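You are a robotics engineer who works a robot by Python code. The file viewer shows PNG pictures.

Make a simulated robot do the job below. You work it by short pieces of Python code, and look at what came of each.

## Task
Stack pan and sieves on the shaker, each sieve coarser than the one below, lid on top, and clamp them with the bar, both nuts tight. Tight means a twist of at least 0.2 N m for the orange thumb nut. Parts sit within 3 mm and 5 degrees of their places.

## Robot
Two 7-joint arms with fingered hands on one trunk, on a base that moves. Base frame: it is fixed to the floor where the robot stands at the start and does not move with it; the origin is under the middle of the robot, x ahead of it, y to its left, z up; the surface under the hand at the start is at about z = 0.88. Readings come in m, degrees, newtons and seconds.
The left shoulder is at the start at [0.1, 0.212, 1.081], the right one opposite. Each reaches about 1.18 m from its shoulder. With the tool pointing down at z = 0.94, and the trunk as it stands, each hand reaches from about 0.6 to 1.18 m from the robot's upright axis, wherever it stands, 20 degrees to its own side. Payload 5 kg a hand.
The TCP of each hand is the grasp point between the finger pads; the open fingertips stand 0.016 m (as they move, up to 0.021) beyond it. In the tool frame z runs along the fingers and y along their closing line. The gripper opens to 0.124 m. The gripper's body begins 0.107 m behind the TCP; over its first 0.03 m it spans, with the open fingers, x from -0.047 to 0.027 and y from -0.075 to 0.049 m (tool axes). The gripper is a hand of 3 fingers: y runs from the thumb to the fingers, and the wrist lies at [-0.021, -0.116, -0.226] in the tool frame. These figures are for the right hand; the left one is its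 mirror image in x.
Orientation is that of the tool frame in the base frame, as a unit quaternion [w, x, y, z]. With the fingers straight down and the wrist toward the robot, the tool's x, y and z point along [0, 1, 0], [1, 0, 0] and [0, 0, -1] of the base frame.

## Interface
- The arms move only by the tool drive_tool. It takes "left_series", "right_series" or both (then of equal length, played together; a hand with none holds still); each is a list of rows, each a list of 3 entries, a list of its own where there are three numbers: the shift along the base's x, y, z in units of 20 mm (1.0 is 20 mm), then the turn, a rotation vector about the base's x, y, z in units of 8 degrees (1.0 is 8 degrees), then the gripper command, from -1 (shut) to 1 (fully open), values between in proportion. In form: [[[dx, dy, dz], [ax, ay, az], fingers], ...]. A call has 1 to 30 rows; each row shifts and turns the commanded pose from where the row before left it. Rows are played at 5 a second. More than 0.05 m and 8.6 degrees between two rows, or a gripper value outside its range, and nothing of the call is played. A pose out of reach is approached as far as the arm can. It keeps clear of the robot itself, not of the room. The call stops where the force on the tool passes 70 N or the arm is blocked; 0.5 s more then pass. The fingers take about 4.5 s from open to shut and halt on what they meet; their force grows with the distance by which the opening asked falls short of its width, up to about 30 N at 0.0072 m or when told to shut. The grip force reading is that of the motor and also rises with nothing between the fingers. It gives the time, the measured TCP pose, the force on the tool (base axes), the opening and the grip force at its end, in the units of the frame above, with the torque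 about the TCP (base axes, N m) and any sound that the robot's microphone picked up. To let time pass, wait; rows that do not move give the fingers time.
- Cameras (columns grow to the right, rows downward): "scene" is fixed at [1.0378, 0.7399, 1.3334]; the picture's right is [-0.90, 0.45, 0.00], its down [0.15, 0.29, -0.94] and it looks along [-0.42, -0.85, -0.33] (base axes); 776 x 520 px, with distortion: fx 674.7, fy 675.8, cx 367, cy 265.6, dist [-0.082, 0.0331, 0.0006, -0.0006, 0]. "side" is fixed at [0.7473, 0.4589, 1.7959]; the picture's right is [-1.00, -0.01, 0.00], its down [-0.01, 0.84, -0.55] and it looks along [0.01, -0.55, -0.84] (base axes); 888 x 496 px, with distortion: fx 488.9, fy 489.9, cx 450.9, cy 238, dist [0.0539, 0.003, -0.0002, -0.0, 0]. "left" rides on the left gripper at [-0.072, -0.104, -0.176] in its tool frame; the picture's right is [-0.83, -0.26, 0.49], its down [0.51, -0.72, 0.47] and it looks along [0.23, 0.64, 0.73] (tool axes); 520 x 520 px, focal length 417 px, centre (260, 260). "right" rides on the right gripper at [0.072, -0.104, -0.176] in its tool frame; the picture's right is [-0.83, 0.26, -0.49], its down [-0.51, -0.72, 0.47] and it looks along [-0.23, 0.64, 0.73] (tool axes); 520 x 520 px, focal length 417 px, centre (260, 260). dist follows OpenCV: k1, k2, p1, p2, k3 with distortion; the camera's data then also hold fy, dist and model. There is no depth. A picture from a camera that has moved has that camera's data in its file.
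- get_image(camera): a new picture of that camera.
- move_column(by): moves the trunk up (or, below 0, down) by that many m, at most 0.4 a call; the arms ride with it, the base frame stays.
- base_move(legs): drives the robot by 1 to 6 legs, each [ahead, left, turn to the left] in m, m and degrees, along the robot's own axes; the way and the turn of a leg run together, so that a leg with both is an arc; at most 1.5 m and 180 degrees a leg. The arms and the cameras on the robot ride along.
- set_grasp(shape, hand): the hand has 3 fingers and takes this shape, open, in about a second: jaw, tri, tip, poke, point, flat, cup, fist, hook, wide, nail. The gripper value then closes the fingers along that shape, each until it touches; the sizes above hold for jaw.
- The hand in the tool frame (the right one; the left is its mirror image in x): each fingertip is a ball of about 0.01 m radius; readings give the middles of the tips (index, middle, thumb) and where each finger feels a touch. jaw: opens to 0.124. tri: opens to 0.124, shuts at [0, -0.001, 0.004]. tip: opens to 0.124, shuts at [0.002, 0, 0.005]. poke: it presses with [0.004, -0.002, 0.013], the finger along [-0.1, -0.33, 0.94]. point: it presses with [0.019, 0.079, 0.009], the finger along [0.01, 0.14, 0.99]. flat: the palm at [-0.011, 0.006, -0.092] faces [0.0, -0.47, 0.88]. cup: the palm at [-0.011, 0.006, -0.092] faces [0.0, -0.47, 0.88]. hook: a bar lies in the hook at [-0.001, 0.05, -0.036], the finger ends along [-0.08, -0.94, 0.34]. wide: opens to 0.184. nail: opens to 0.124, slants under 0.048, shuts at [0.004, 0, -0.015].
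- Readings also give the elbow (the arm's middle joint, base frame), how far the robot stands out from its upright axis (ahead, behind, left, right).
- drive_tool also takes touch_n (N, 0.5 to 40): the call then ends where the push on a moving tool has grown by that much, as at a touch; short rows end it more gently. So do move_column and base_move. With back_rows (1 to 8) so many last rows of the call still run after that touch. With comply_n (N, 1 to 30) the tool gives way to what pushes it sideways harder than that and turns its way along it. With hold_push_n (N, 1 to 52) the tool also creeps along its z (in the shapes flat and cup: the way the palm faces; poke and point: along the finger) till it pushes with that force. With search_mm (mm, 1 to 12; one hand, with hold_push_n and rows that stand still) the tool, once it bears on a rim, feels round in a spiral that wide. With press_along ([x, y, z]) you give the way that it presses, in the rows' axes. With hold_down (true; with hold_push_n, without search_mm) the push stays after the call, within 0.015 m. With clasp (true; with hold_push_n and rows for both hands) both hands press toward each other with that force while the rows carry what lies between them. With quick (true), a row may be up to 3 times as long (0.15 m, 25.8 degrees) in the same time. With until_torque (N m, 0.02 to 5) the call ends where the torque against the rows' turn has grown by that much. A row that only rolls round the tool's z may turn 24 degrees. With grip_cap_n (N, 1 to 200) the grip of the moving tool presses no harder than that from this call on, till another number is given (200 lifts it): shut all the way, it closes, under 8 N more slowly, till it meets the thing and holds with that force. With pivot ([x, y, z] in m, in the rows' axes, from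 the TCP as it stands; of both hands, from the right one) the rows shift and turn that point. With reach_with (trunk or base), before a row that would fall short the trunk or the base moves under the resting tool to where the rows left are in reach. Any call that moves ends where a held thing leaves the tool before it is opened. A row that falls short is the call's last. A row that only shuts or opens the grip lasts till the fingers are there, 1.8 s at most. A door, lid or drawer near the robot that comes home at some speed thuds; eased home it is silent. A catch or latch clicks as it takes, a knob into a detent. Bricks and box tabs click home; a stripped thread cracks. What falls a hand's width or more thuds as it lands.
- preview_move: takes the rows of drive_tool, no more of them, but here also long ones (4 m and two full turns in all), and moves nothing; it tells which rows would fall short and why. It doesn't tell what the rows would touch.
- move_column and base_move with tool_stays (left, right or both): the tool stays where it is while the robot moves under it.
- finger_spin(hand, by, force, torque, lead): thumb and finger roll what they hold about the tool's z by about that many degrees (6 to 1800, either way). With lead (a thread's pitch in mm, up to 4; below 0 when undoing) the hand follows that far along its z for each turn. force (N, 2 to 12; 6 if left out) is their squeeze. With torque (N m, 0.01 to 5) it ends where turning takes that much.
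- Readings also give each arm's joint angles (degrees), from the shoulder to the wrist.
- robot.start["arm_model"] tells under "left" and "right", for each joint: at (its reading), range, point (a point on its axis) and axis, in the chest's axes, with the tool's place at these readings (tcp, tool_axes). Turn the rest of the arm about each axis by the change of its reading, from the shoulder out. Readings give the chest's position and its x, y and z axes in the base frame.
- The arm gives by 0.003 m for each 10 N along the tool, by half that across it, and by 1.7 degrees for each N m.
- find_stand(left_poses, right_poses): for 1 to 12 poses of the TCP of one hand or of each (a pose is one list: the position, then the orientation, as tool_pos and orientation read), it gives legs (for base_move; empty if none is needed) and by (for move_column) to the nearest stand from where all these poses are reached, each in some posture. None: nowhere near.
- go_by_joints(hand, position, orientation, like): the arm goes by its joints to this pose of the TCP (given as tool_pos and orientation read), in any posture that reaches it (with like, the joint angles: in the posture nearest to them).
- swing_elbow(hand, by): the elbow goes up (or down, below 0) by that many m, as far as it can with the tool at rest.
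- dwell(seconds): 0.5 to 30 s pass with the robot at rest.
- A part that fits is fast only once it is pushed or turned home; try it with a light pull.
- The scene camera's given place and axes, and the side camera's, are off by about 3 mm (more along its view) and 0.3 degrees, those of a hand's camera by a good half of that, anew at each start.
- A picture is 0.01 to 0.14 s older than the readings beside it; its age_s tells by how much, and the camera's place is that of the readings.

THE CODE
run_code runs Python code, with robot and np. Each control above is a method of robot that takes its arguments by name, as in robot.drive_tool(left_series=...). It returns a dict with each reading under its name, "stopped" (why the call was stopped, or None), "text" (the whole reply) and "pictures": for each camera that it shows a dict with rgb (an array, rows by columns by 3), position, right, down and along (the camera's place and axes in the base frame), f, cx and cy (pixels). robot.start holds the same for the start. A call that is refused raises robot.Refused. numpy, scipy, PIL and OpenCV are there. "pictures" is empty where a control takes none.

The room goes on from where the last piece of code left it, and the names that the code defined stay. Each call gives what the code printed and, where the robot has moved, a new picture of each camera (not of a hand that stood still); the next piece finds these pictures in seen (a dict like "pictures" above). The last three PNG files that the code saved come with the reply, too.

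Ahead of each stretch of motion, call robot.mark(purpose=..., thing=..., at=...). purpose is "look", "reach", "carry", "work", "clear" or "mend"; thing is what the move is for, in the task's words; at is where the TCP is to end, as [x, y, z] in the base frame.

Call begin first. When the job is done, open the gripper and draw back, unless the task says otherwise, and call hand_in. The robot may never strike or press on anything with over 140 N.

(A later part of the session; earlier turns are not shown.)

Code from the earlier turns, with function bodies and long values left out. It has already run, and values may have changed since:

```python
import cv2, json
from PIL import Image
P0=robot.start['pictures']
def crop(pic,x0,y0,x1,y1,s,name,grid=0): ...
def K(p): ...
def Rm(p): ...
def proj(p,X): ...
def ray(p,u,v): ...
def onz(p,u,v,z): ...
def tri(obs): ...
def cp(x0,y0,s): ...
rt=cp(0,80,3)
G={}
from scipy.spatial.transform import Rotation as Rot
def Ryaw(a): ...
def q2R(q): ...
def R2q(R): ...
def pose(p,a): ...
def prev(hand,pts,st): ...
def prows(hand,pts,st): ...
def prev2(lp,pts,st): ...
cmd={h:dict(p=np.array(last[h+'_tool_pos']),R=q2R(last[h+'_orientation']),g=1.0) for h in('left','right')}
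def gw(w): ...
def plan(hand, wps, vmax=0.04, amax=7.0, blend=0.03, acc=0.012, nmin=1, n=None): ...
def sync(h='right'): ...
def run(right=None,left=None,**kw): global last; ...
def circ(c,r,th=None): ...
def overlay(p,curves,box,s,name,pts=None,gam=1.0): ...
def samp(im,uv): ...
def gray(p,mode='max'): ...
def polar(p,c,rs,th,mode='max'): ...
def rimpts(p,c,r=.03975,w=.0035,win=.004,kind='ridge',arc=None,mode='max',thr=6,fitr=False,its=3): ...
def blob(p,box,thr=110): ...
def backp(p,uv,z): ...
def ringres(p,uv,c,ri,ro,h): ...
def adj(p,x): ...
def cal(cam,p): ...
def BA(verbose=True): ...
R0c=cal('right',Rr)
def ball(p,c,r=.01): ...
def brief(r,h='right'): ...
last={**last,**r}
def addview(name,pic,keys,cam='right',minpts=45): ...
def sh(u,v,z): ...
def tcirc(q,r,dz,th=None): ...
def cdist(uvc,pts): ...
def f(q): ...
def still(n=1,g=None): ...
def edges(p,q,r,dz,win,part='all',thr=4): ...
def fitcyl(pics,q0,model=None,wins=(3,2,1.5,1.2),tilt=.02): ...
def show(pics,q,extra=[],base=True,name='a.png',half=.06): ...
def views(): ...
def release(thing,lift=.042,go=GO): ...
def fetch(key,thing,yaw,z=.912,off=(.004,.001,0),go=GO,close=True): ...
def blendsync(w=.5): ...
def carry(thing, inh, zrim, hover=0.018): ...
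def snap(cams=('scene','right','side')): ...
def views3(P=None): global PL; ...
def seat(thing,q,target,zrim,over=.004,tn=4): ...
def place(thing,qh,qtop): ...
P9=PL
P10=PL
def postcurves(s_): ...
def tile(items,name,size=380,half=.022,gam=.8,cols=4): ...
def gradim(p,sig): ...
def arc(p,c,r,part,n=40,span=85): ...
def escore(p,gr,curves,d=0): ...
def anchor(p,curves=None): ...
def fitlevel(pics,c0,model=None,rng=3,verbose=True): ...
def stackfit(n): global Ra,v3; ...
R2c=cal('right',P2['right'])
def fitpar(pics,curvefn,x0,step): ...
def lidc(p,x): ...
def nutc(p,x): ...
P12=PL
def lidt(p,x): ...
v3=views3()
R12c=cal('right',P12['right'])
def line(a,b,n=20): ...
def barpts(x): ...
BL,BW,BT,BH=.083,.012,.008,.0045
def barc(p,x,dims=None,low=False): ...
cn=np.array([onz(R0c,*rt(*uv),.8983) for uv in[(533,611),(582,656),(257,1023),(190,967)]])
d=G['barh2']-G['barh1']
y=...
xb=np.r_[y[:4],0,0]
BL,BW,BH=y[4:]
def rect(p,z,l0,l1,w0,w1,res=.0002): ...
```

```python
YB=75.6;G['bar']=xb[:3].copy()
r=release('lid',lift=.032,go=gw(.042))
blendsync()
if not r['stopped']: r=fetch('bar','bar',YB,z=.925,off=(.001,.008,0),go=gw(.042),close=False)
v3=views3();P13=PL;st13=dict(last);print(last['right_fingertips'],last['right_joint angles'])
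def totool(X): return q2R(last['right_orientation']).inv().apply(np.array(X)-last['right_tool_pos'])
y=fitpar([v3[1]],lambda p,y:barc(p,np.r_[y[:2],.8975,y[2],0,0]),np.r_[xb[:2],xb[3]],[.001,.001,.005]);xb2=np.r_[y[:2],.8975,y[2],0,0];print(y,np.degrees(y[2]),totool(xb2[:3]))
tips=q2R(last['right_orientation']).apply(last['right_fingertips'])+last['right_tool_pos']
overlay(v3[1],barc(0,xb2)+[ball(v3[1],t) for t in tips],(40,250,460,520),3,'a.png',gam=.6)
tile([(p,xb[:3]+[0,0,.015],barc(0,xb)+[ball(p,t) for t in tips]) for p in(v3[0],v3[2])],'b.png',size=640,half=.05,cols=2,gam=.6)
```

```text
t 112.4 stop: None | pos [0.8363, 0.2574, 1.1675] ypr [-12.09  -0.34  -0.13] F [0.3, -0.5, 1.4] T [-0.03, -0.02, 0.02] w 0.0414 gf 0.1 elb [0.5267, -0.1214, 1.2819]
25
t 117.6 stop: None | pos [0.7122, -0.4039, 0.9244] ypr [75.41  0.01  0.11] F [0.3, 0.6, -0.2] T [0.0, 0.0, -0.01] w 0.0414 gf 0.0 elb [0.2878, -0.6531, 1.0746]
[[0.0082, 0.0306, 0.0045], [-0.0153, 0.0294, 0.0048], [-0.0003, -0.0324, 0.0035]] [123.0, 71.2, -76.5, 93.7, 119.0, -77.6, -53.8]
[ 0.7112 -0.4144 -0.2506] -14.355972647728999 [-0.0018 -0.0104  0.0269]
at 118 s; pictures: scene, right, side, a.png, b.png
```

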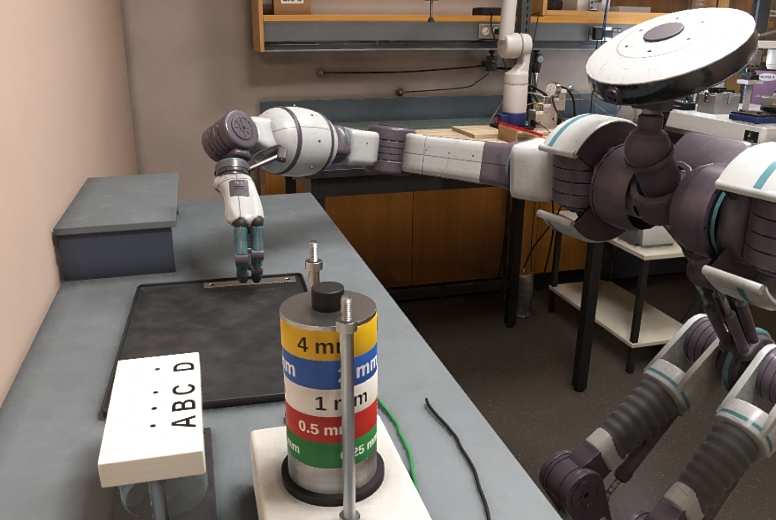

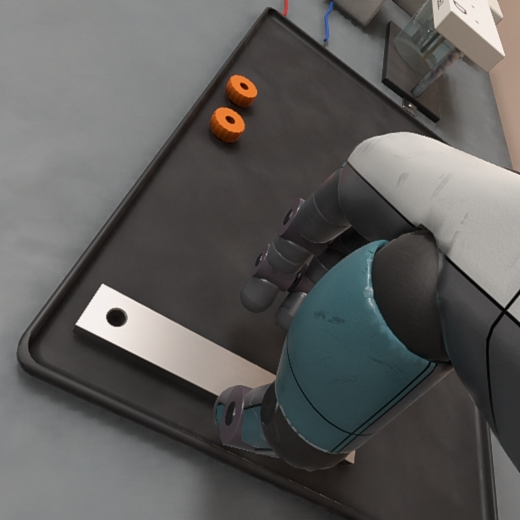

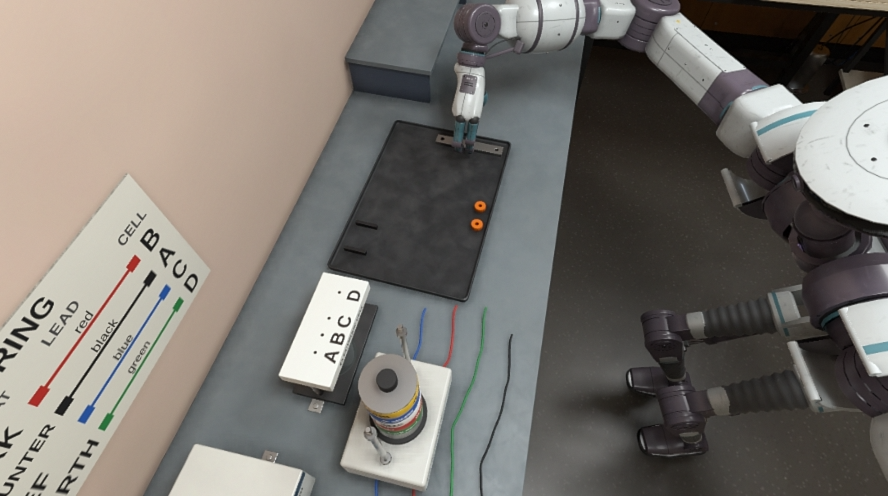

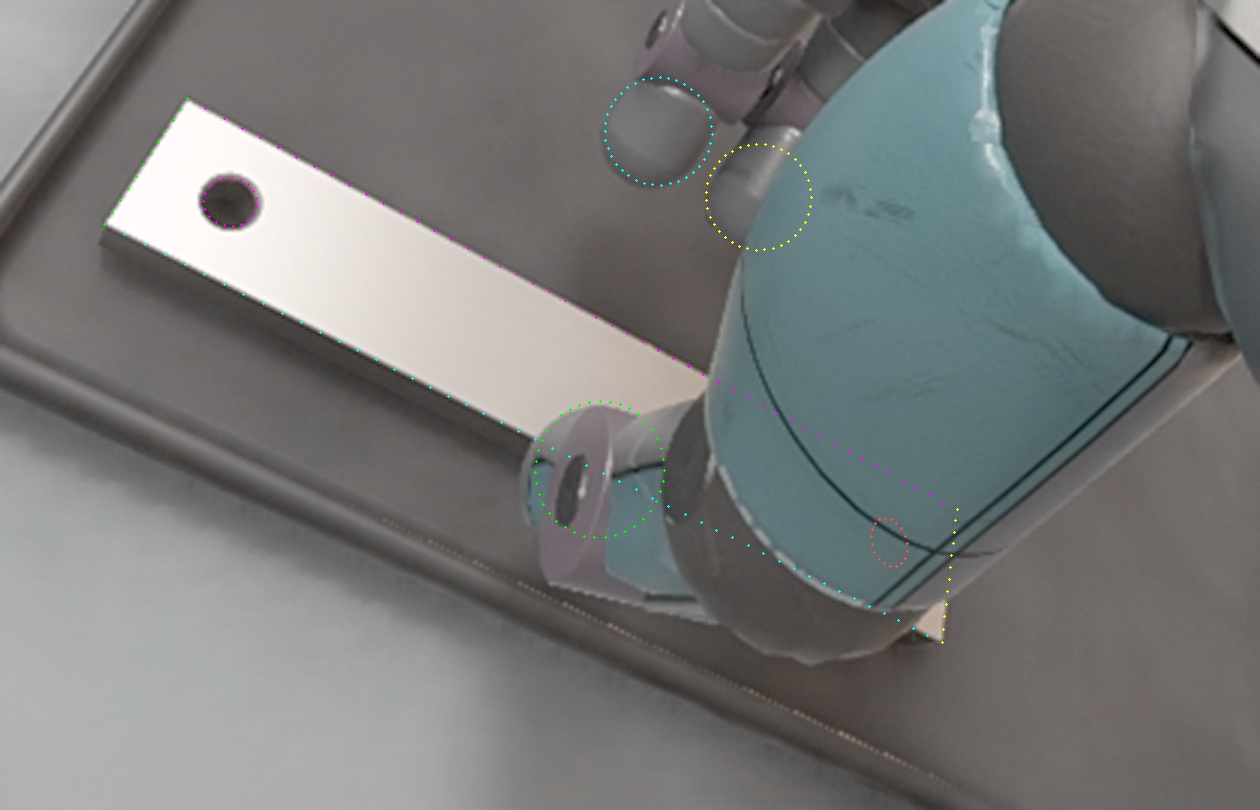

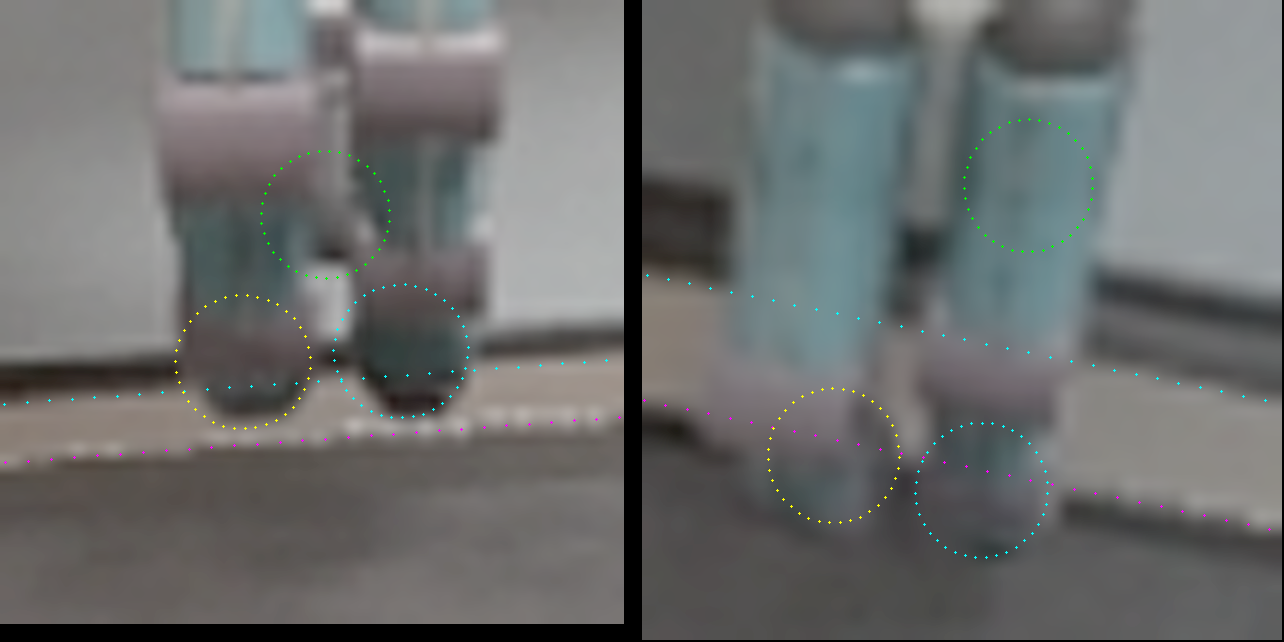

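```python
p=cmd['right']['p'].copy();g=cmd['right']['g'];ey=Ryaw(YB).apply([0,1,0]);R=cmd['right']['R']
robot.mark(purpose='reach',thing='bar',at=(p-[0,0,.022]+.001*ey).tolist())
rows=plan('right',[(p-[0,0,.018],R,g),(p-[0,0,.026]+.002*ey,R,g)],vmax=.004,acc=.002,blend=.002)
r=run(rows,touch_n=2.5);cmd['right']['R']=R;print(last['right_fingertips'])
v3=views3()
y=fitpar([v3[1]],lambda p,y:barc(p,np.r_[y[:2],.8975,y[2],0,0]),np.r_[xb2[:2],xb2[3]],[.001,.001,.005]);xb3=np.r_[y[:2],.8975,y[2],0,0];print(y,np.degrees(y[2]),totool(xb3[:3]))
overlay(v3[1],barc(0,xb3),(40,220,460,520),3,'a.png',gam=.6)
```

```text
t 119.9 stop: stopped in row 9 (right hand): the force on the tool changed by as much as was asked; the commanded pose now lies on the row's line, as far along as the tool got | pos [0.7149, -0.4022, 0.9026] ypr [75.41  0.01  0.11] F [0.8, 0.0, -0.5] T [-0.01, -0.01, -0.03] w 0.0415 gf 0.0 elb [0.2881, -0.6537, 1.0686]
    stopped in row 9 (right hand) : the force on the tool changed by as much as was asked; the commanded pose now lies on the row's line, as far along as the tool got
[[0.0082, 0.0306, 0.0045], [-0.0153, 0.0294, 0.0048], [-0.0003, -0.0324, 0.0035]]
[ 0.7117 -0.4142 -0.2519] -14.433167504174104 [ 0.0001 -0.0124  0.0051]
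at 120 s; pictures: scene, right, side, a.png
```

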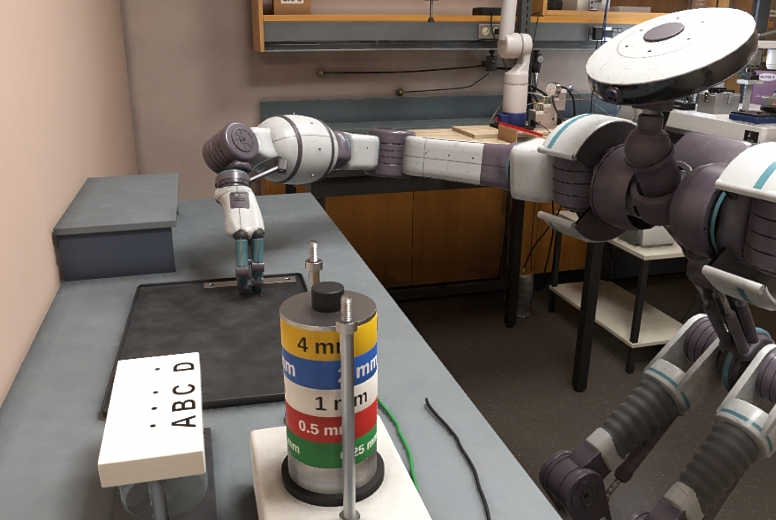

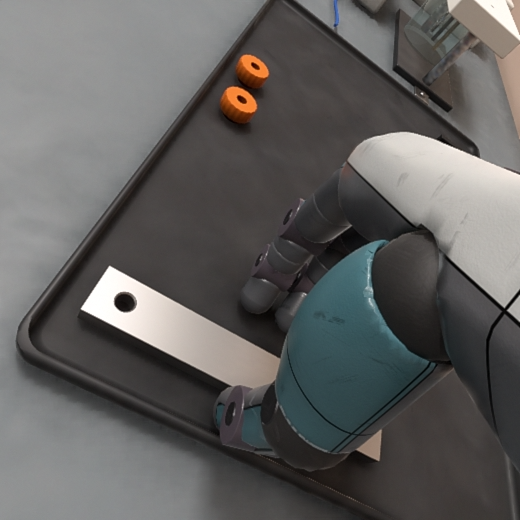

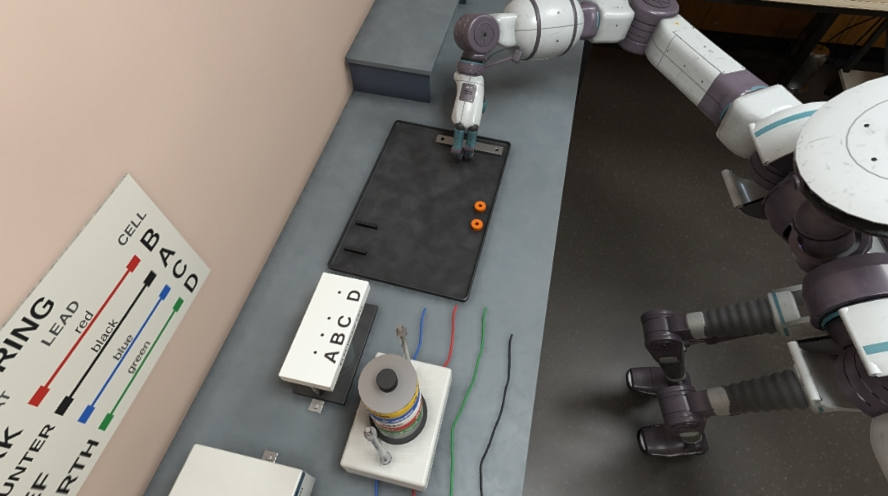

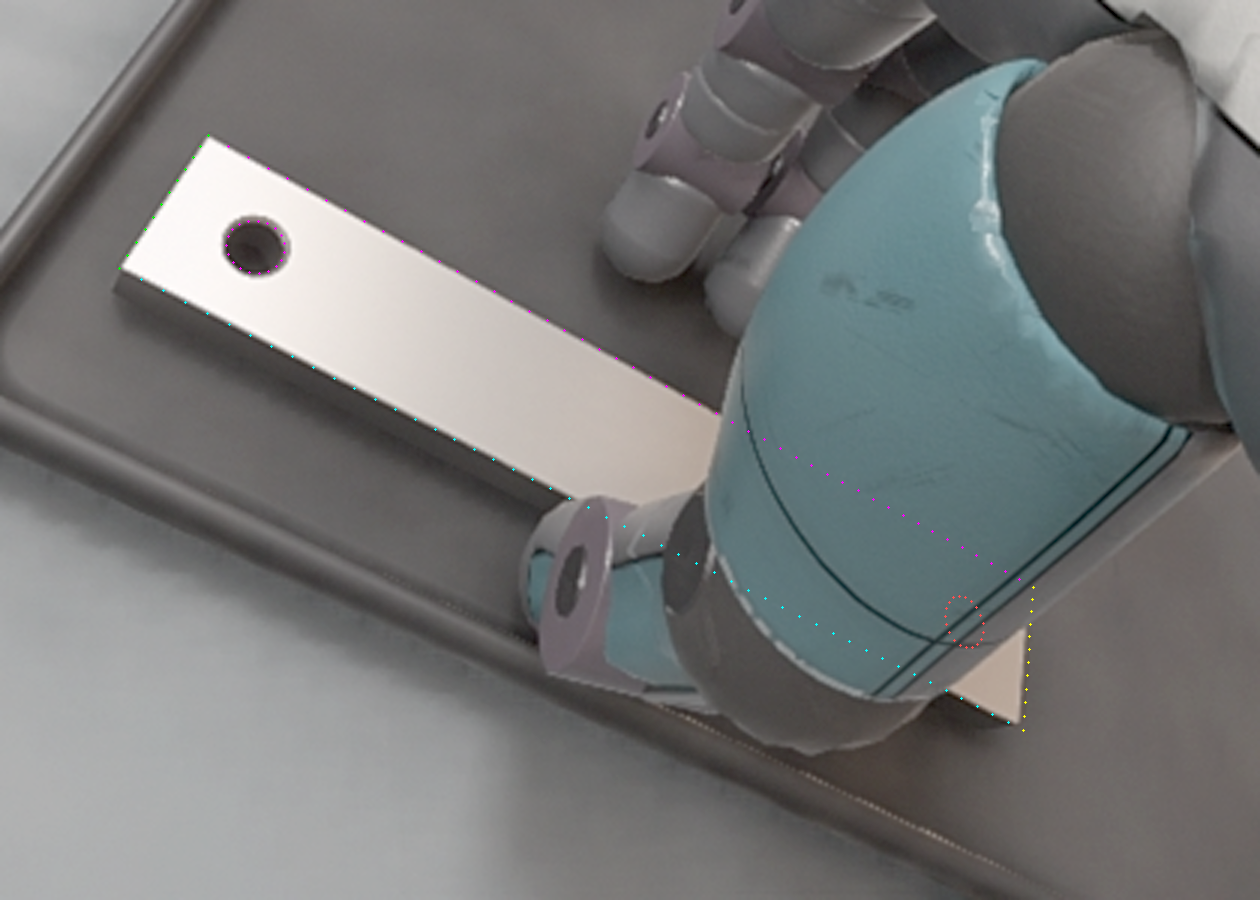

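```python
robot.mark(purpose='reach',thing='bar',at=cmd['right']['p'].tolist())
r=run(still(2,gw(.006)),grip_cap_n=11);print(last['right_fingertips'])
```

```text
t 121.4 stop: None | pos [0.715, -0.4022, 0.9025] ypr [75.41  0.01  0.11] F [0.5, -0.4, 0.3] T [-0.02, 0.03, 0.0] w 0.0198 gf 10.3 elb [0.2881, -0.6537, 1.0686]
    left_mean force : [-0.13, 0.03, -0.05]
    right_mean force : [-0.04, -0.08, 0.63]
    right_touch : [[0.0093, 0.0064, 0.0066], [-0.0149, 0.0072, 0.0067], [0.0008, -0.0192, 0.0072]]
[[0.0087, 0.0137, 0.0042], [-0.0148, 0.0149, 0.0053], [0.0005, -0.0256, 0.0031]]
at 121 s; pictures: scene, right, side
```

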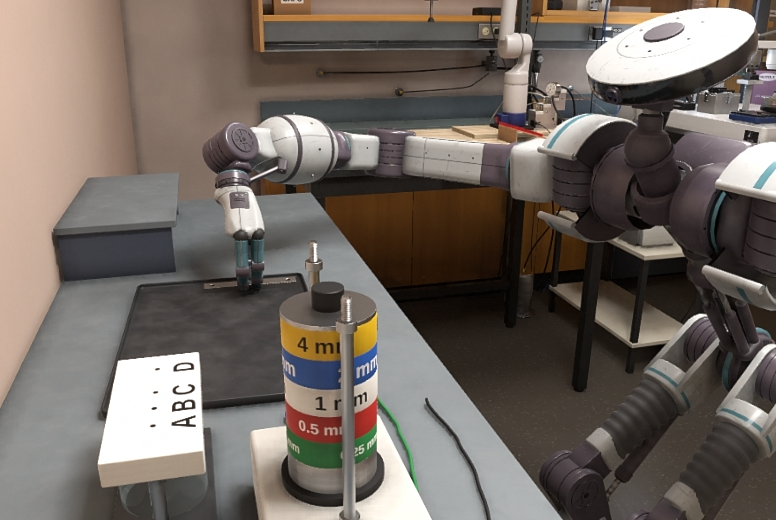

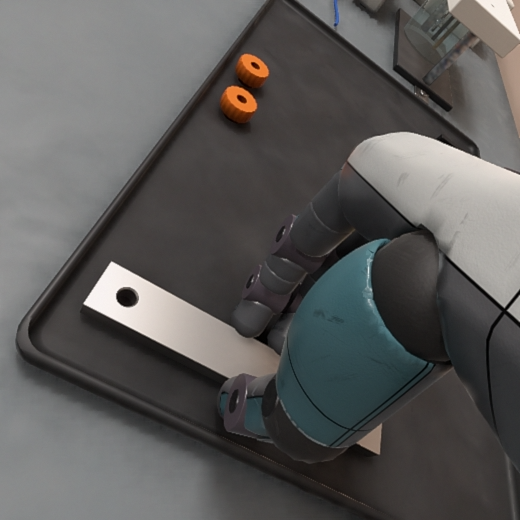

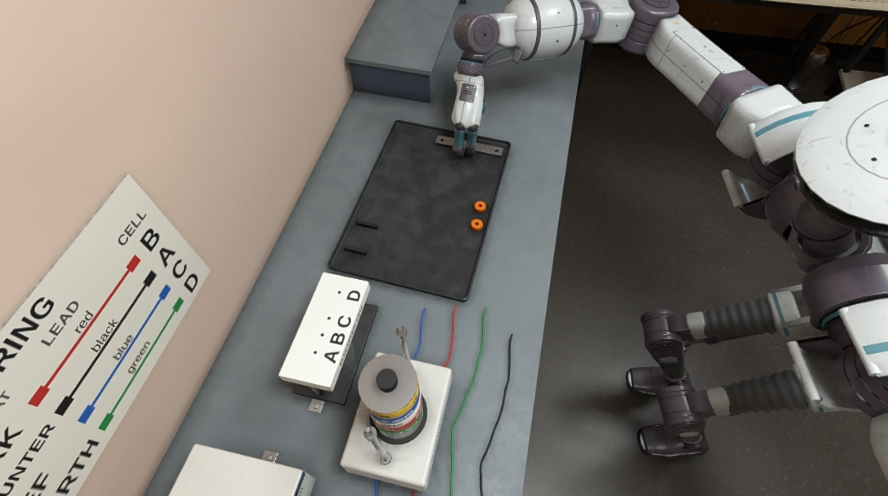

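```python
v3=views3();P14=PL;st14=dict(last)
y=fitpar([v3[1]],lambda p,y:barc(p,np.r_[y[:4],0,0]),np.r_[xb3[:3]+.004*ey-[0,0,.001],xb3[3]],[.001,.001,.001,.005]);xb4=np.r_[y,0,0];print(y,np.degrees(y[3]),totool(xb4[:3]))
p=cmd['right']['p'].copy();g=cmd['right']['g']
robot.mark(purpose='carry',thing='bar',at=sh(.0075,0,1.15).tolist())
r=run(plan('right',[(p+[0,0,.014],YB,g)],vmax=.006,acc=.004));print(last['right_fingertips'])
v3=views3()
y=fitpar([v3[1]],lambda p,y:barc(p,y),xb4+np.r_[np.array(last['right_tool_pos'])-st14['right_tool_pos'],0,0,0],[.001,.001,.001,.005,.005,.02]);print(y,np.degrees(y[3:]),totool(y[:3]))
Image.fromarray(cv2.resize(np.dstack([P14['right']['rgb'][...,0],PL['right']['rgb'][...,0],PL['right']['rgb'][...,0]])[230:500,60:420],None,fx=3,fy=3)).save('a.png')
```

```text
[ 0.7124 -0.4103  0.8961 -0.2448] -14.024293558357934 [ 0.0004 -0.0085  0.0064]
t 122.5 stop: stopped in row 4 (right hand): the held thing left the tool; the commanded pose is now the measured one | pos [0.7134, -0.4018, 0.9169] ypr [75.41  0.01  0.11] F [0.1, -0.3, 0.3] T [0.02, -0.05, -0.02] w 0.0118 gf 0.1 elb [0.2868, -0.6518, 1.0728]
    stopped in row 4 (right hand) : the held thing left the tool; the commanded pose is now the measured one
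[[0.0087, 0.0072, 0.0042], [-0.0149, 0.0112, 0.0039], [0.0001, -0.0149, 0.0019]]
[ 0.7147 -0.4073  0.9031 -0.2447  0.0056  0.0996] [-14.0176   0.319    5.7067] [-0.0026 -0.005   0.0138]
at 123 s; pictures: scene, right, side, a.png
```

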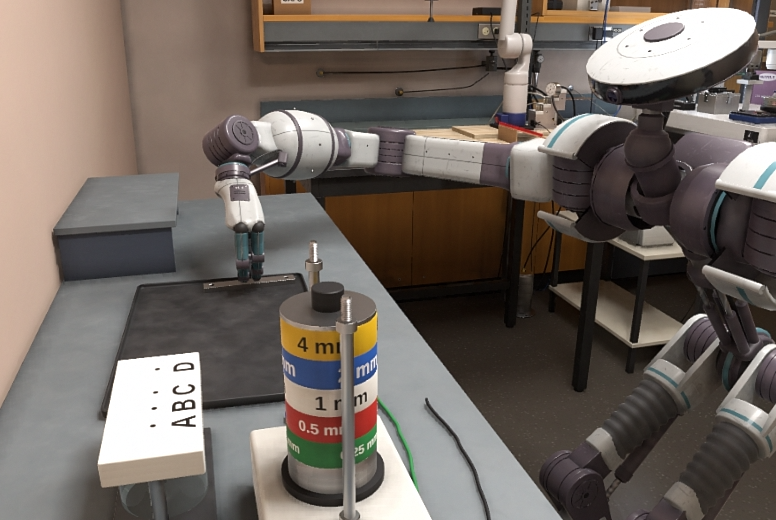

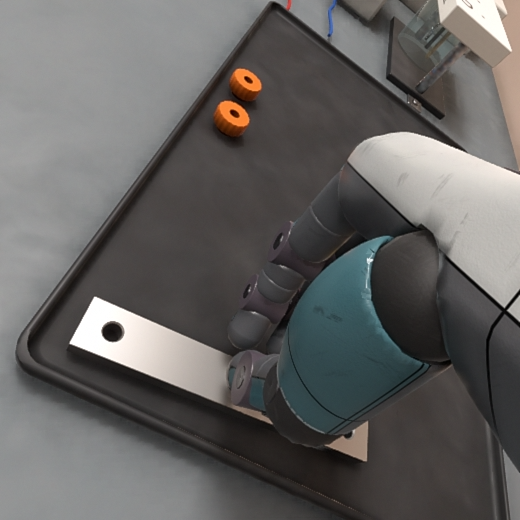

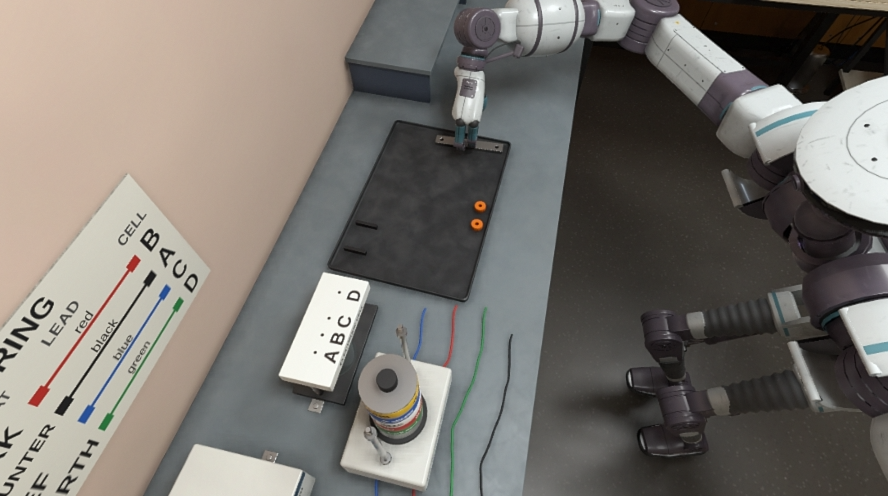

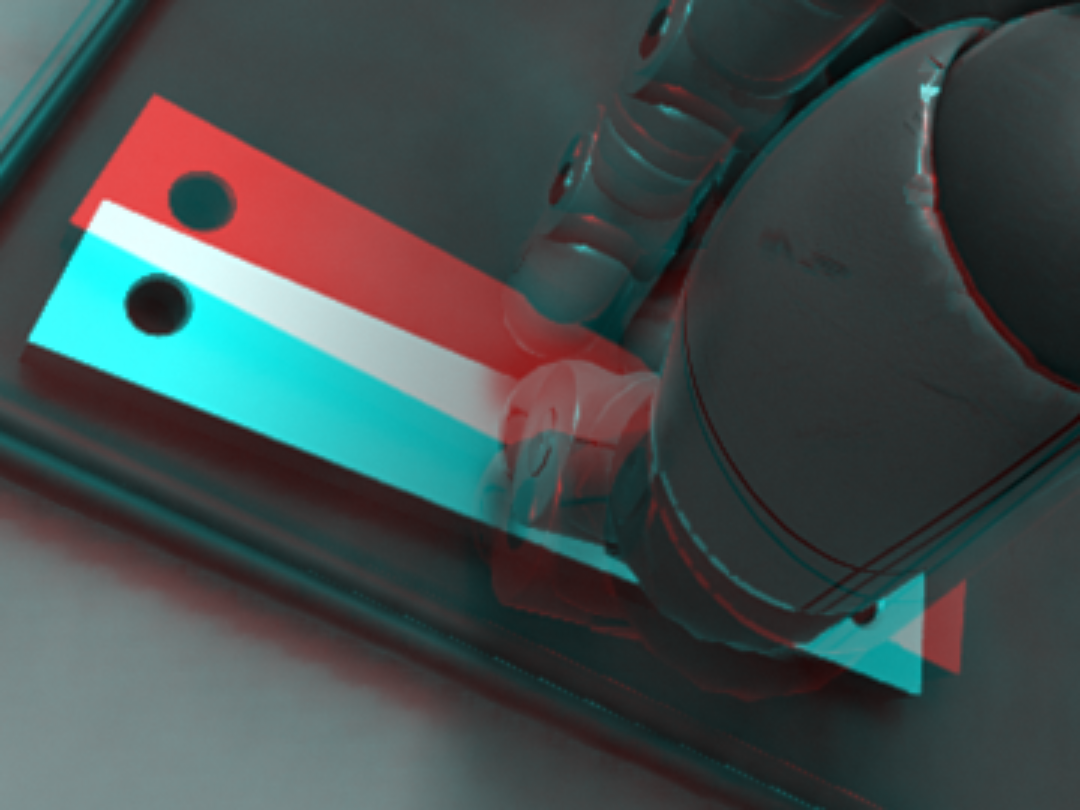

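```python
h1=onz(v3[1],113,331,.8965);c2=onz(v3[1],367,461,.8965);c1=onz(v3[1],69.5,343.5,.8965);d=c2-c1;a=np.arctan2(d[1],d[0]);print(h1,np.linalg.norm(d),np.degrees(a))
y=fitpar([v3[1]],lambda p,y:barc(p,np.r_[y[:4],0,0]),np.r_[h1+.07*np.array([np.cos(a),np.sin(a),0]),a],[.001,.001,.001,.005]);xb5=np.r_[y,0,0];print(y,np.degrees(y[3]),totool(y[:3]))
robot.mark(purpose='mend',thing='bar',at=[float(y[0]),float(y[1]),.9])
r=robot.set_grasp(shape='nail',hand='right');last={**last,**r};brief(r);print(r['right_fingertips']);cmd['right']['g']=1.0
YB=90+np.degrees(y[3])
tgt=np.r_[y[:2],.917]+Ryaw(YB).apply([-.004,.0013,0])
rows=plan('right',[(tgt,YB,gw(.037))],n=6)+still(1,gw(.037))
r=run(rows);print(r['right_fingertips'])
```

```text
[ 0.6438 -0.4033  0.8965] 0.1707556406692823 -9.784340907475816
[ 0.7125 -0.4158  0.8969 -0.1739] -9.966405640515193 [-0.0027 -0.0138  0.02  ]
t 123.4 stop: None | pos [0.7134, -0.4019, 0.9169] ypr [75.41  0.01  0.11] F [0.6, -0.8, 0.2] T [0.0, 0.02, 0.01] w 0.1108 gf 0.0 elb [0.2868, -0.6518, 1.0728]
[[0.0013, 0.0689, 0.0039], [-0.0128, -0.0052, -0.0568], [-0.0004, -0.0692, 0.0024]]
t 125.5 stop: None | pos [0.7152, -0.4154, 0.9159] ypr [79.9  -0.24 -0.09] F [0.4, -0.8, -0.6] T [0.0, 0.04, -0.01] w 0.0461 gf 0.1 elb [0.2948, -0.6513, 1.0662]
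[[0.0039, 0.0312, -0.0146], [-0.0128, -0.0052, -0.0568], [0.0021, -0.0327, -0.0163]]
at 126 s; pictures: scene, right, side
```

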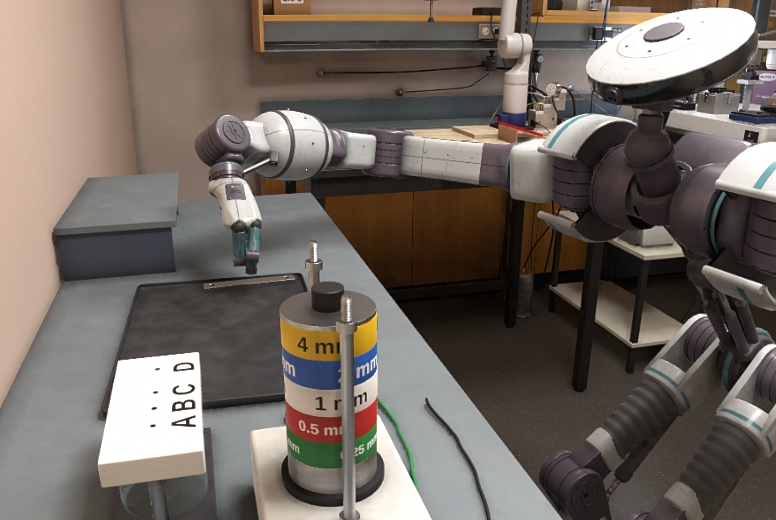

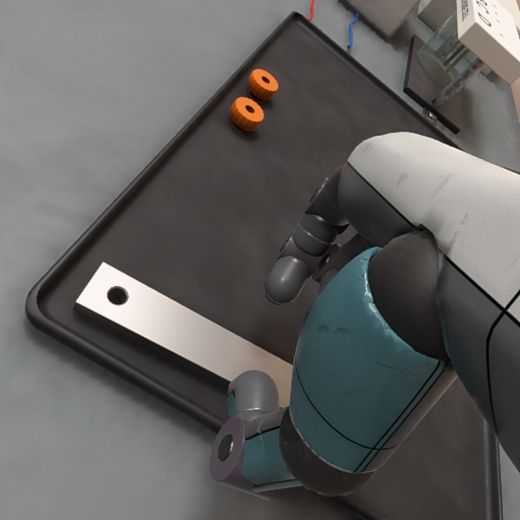

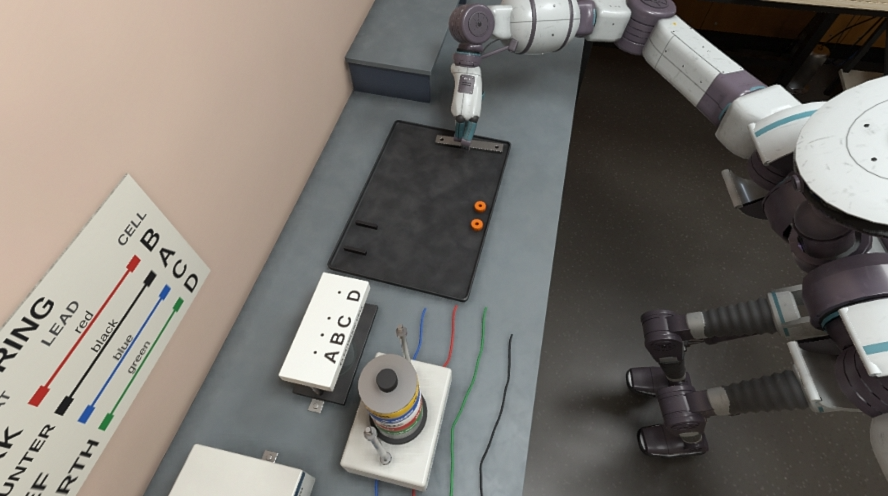

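```python
gi=robot.get_image(camera='right');print(gi['text'])
v3=views3();P15=PL
y=fitpar([v3[1]],lambda p,y:barc(p,np.r_[y[:4],0,0]),xb5[:4],[.001,.001,.001,.005]);xb6=np.r_[y,0,0];print(y,np.degrees(y[3]),totool(y[:3]))
tips=q2R(last['right_orientation']).apply(last['right_fingertips'])+last['right_tool_pos']
overlay(v3[1],barc(0,xb6)+[ball(v3[1],t) for t in tips[::2]],(40,200,460,520),3,'a.png',gam=.6)
tile([(p,xb[:3]+[0,0,.02],barc(0,xb6)+[ball(p,t) for t in tips[::2]]) for p in(v3[0],v3[2])],'b.png',size=640,half=.05,cols=2,gam=.6)
xb_old=xb.copy();xb=xb6.copy();Image.fromarray(rect(v3[1],.896,-.11,.1,-.05,.019,.0002)).save('c.png')
```

```text
taken
[ 0.711  -0.4144  0.8934 -0.1688] -9.66944260345343 [0.0044 0.0001 0.0225]
at 126 s; pictures: a.png, b.png, c.png
```

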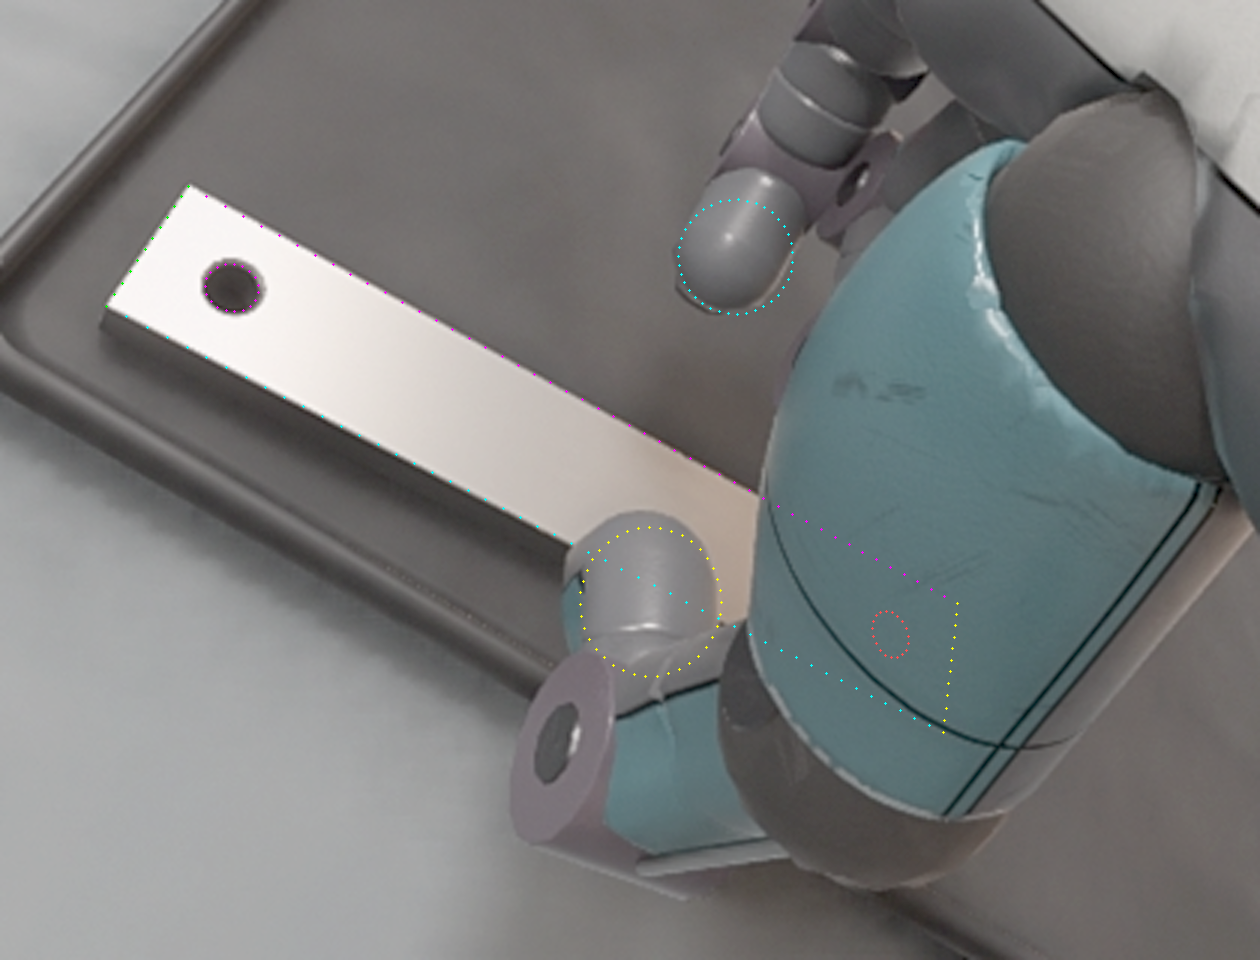

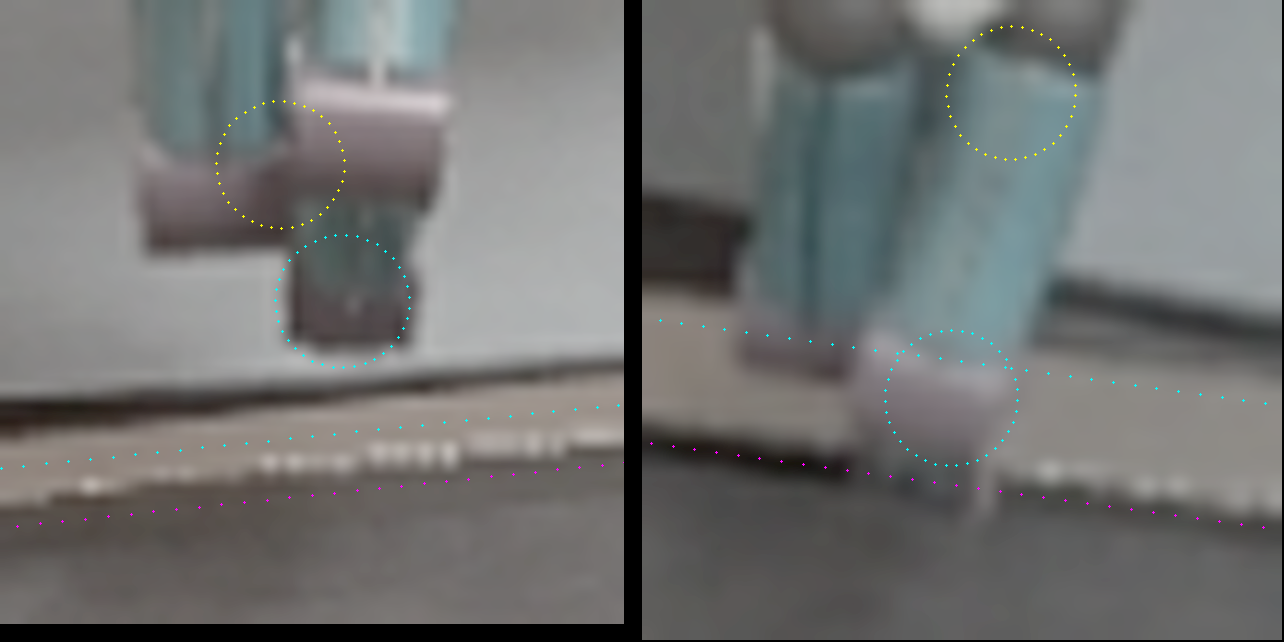

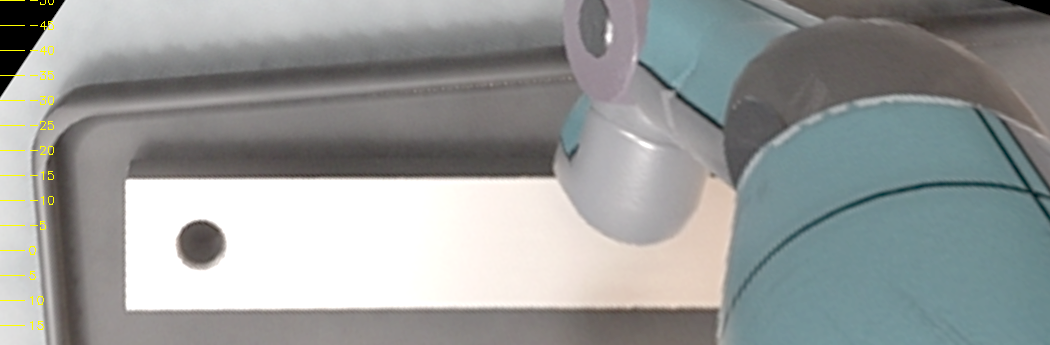

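```python
YB=80.2
p=cmd['right']['p']+Ryaw(YB).apply([.001,.003,.017])
robot.mark(purpose='mend',thing='bar',at=(p-[0,0,.016]).tolist())
cmd['right']['g']=gw(.034)
r=run(plan('right',[(p,YB,gw(.034))],vmax=.006,acc=.004));print(r['right_fingertips'])
v3=views3()
y=fitpar([v3[1]],lambda p,y:barc(p,np.r_[y[:2],.896,y[2],0,0]),xb5[[0,1,3]],[.001,.001,.005]);xb6=np.r_[y[:2],.896,y[2],0,0];print(y,np.degrees(y[2]),totool(xb6[:3]))
tips=q2R(last['right_orientation']).apply(last['right_fingertips'])+last['right_tool_pos']
overlay(v3[1],barc(0,xb6)+[ball(v3[1],t) for t in tips[::2]],(40,200,460,520),3,'a.png',gam=.6)
```

```text
t 126.9 stop: None | pos [0.7168, -0.4133, 0.8978] ypr [79.9  -0.24 -0.09] F [0.0, 0.0, 0.0] T [-0.02, -0.01, -0.01] w 0.0345 gf 0.1 elb [0.2933, -0.6511, 1.0623]
[[0.0032, 0.027, -0.015], [-0.0131, -0.0035, -0.0572], [0.003, -0.0271, -0.0166]]
[ 0.7105 -0.4171 -0.1683] -9.640024767066906 [ 0.0055 -0.0048  0.0018]
at 127 s; pictures: scene, right, side, a.png
```

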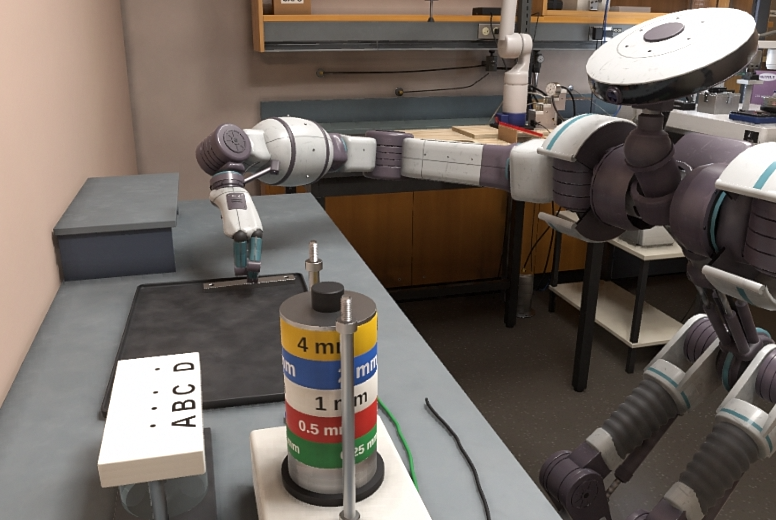

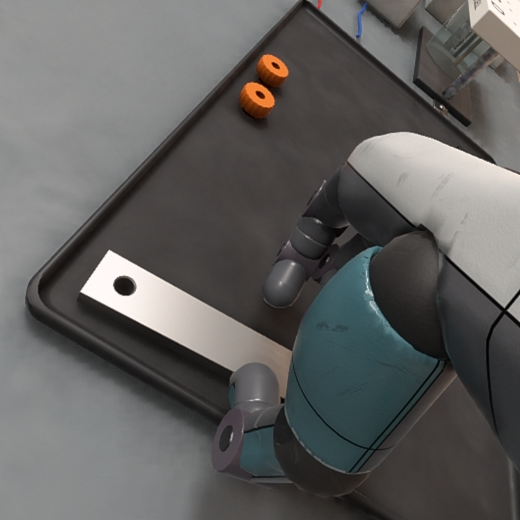

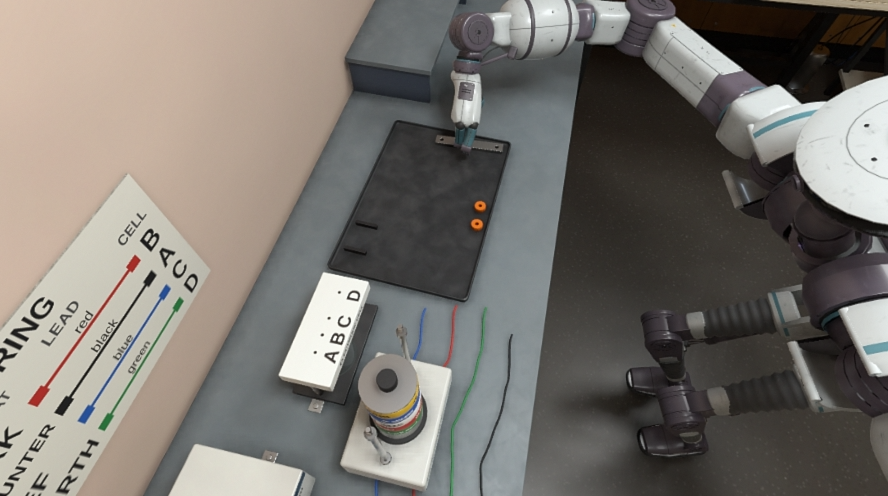

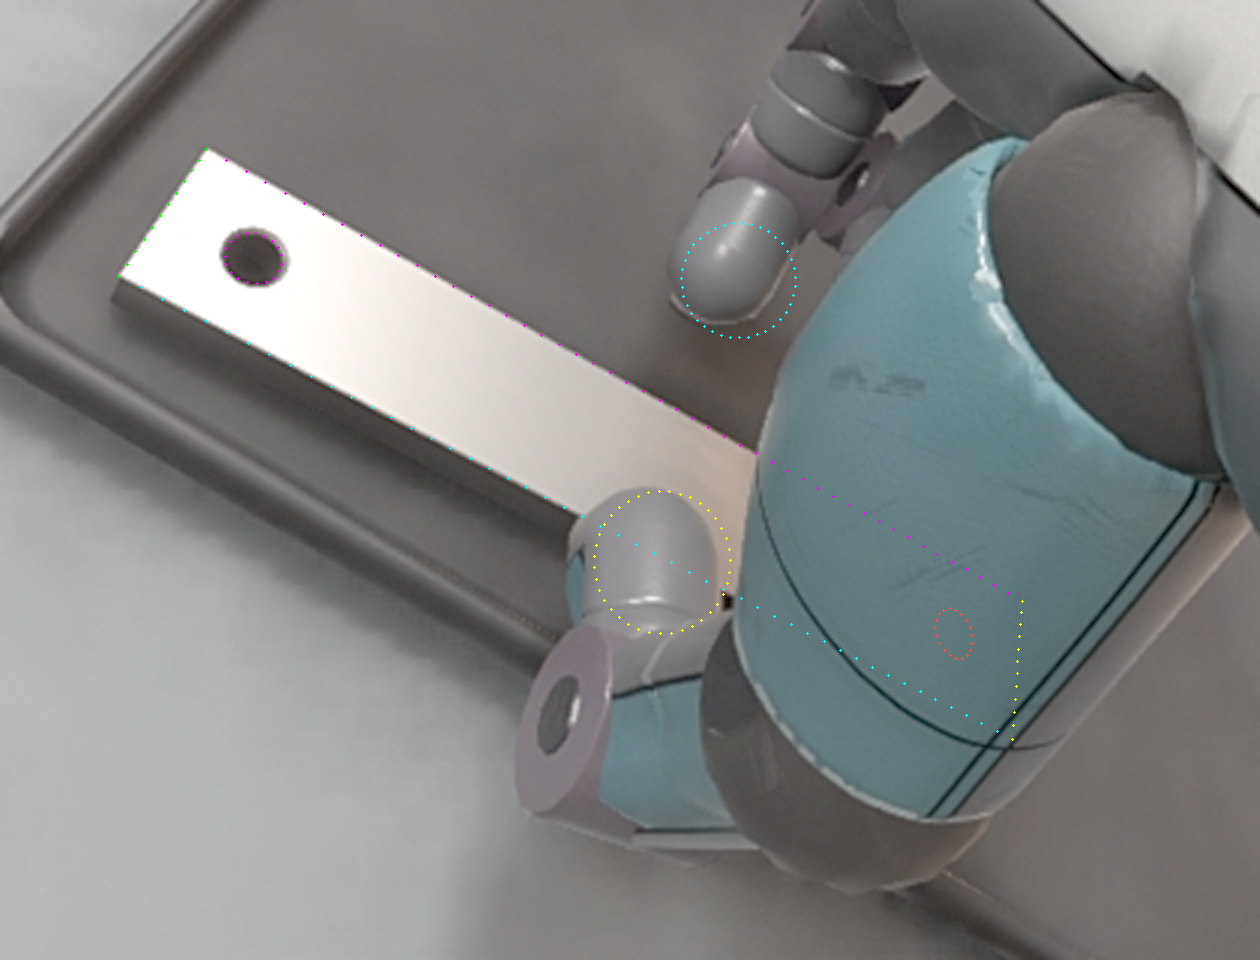

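```python
p=cmd['right']['p']+Ryaw(YB).apply([.0007,-.0005,0]);g=cmd['right']['g'];R=cmd['right']['R']
robot.mark(purpose='mend',thing='bar',at=(p-[0,0,.015]).tolist())
r=run(plan('right',[(p-[0,0,.004],YB,g),(p-[0,0,.02],YB,g)],vmax=.004,acc=.002,blend=.002),touch_n=3);cmd['right']['R']=R;print(r['right_fingertips'])
if r['stopped'] and r['right_tool_pos'][2]<.8845:
    r=run(still(3,-1),grip_cap_n=8,hold_push_n=3);cmd['right']['R']=R;print(r['right_fingertips'])
v3=views3();P16=PL;st16=dict(last)
crop((255*np.clip(PL['right']['rgb']/255.,0,1)**.6).astype(np.uint8),180,240,340,430,6,'a.png')
```

```text
t 128.7 stop: stopped in row 6 (right hand): the force on the tool changed by as much as was asked; the commanded pose now lies on the row's line, as far along as the tool got | pos [0.7144, -0.4125, 0.8877] ypr [79.9  -0.01 -0.11] F [0.3, 0.3, 0.5] T [-0.06, 0.0, -0.01] w 0.0346 gf 0.1 elb [0.2918, -0.6519, 1.0587]
    right_touch : [None, None, [0.0038, -0.0332, -0.0066]]
    stopped in row 6 (right hand) : the force on the tool changed by as much as was asked; the commanded pose now lies on the row's line, as far along as the tool got
[[0.0032, 0.027, -0.015], [-0.0131, -0.0035, -0.0572], [0.0033, -0.0279, -0.0172]]
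at 129 s; pictures: scene, right, side, a.png
```

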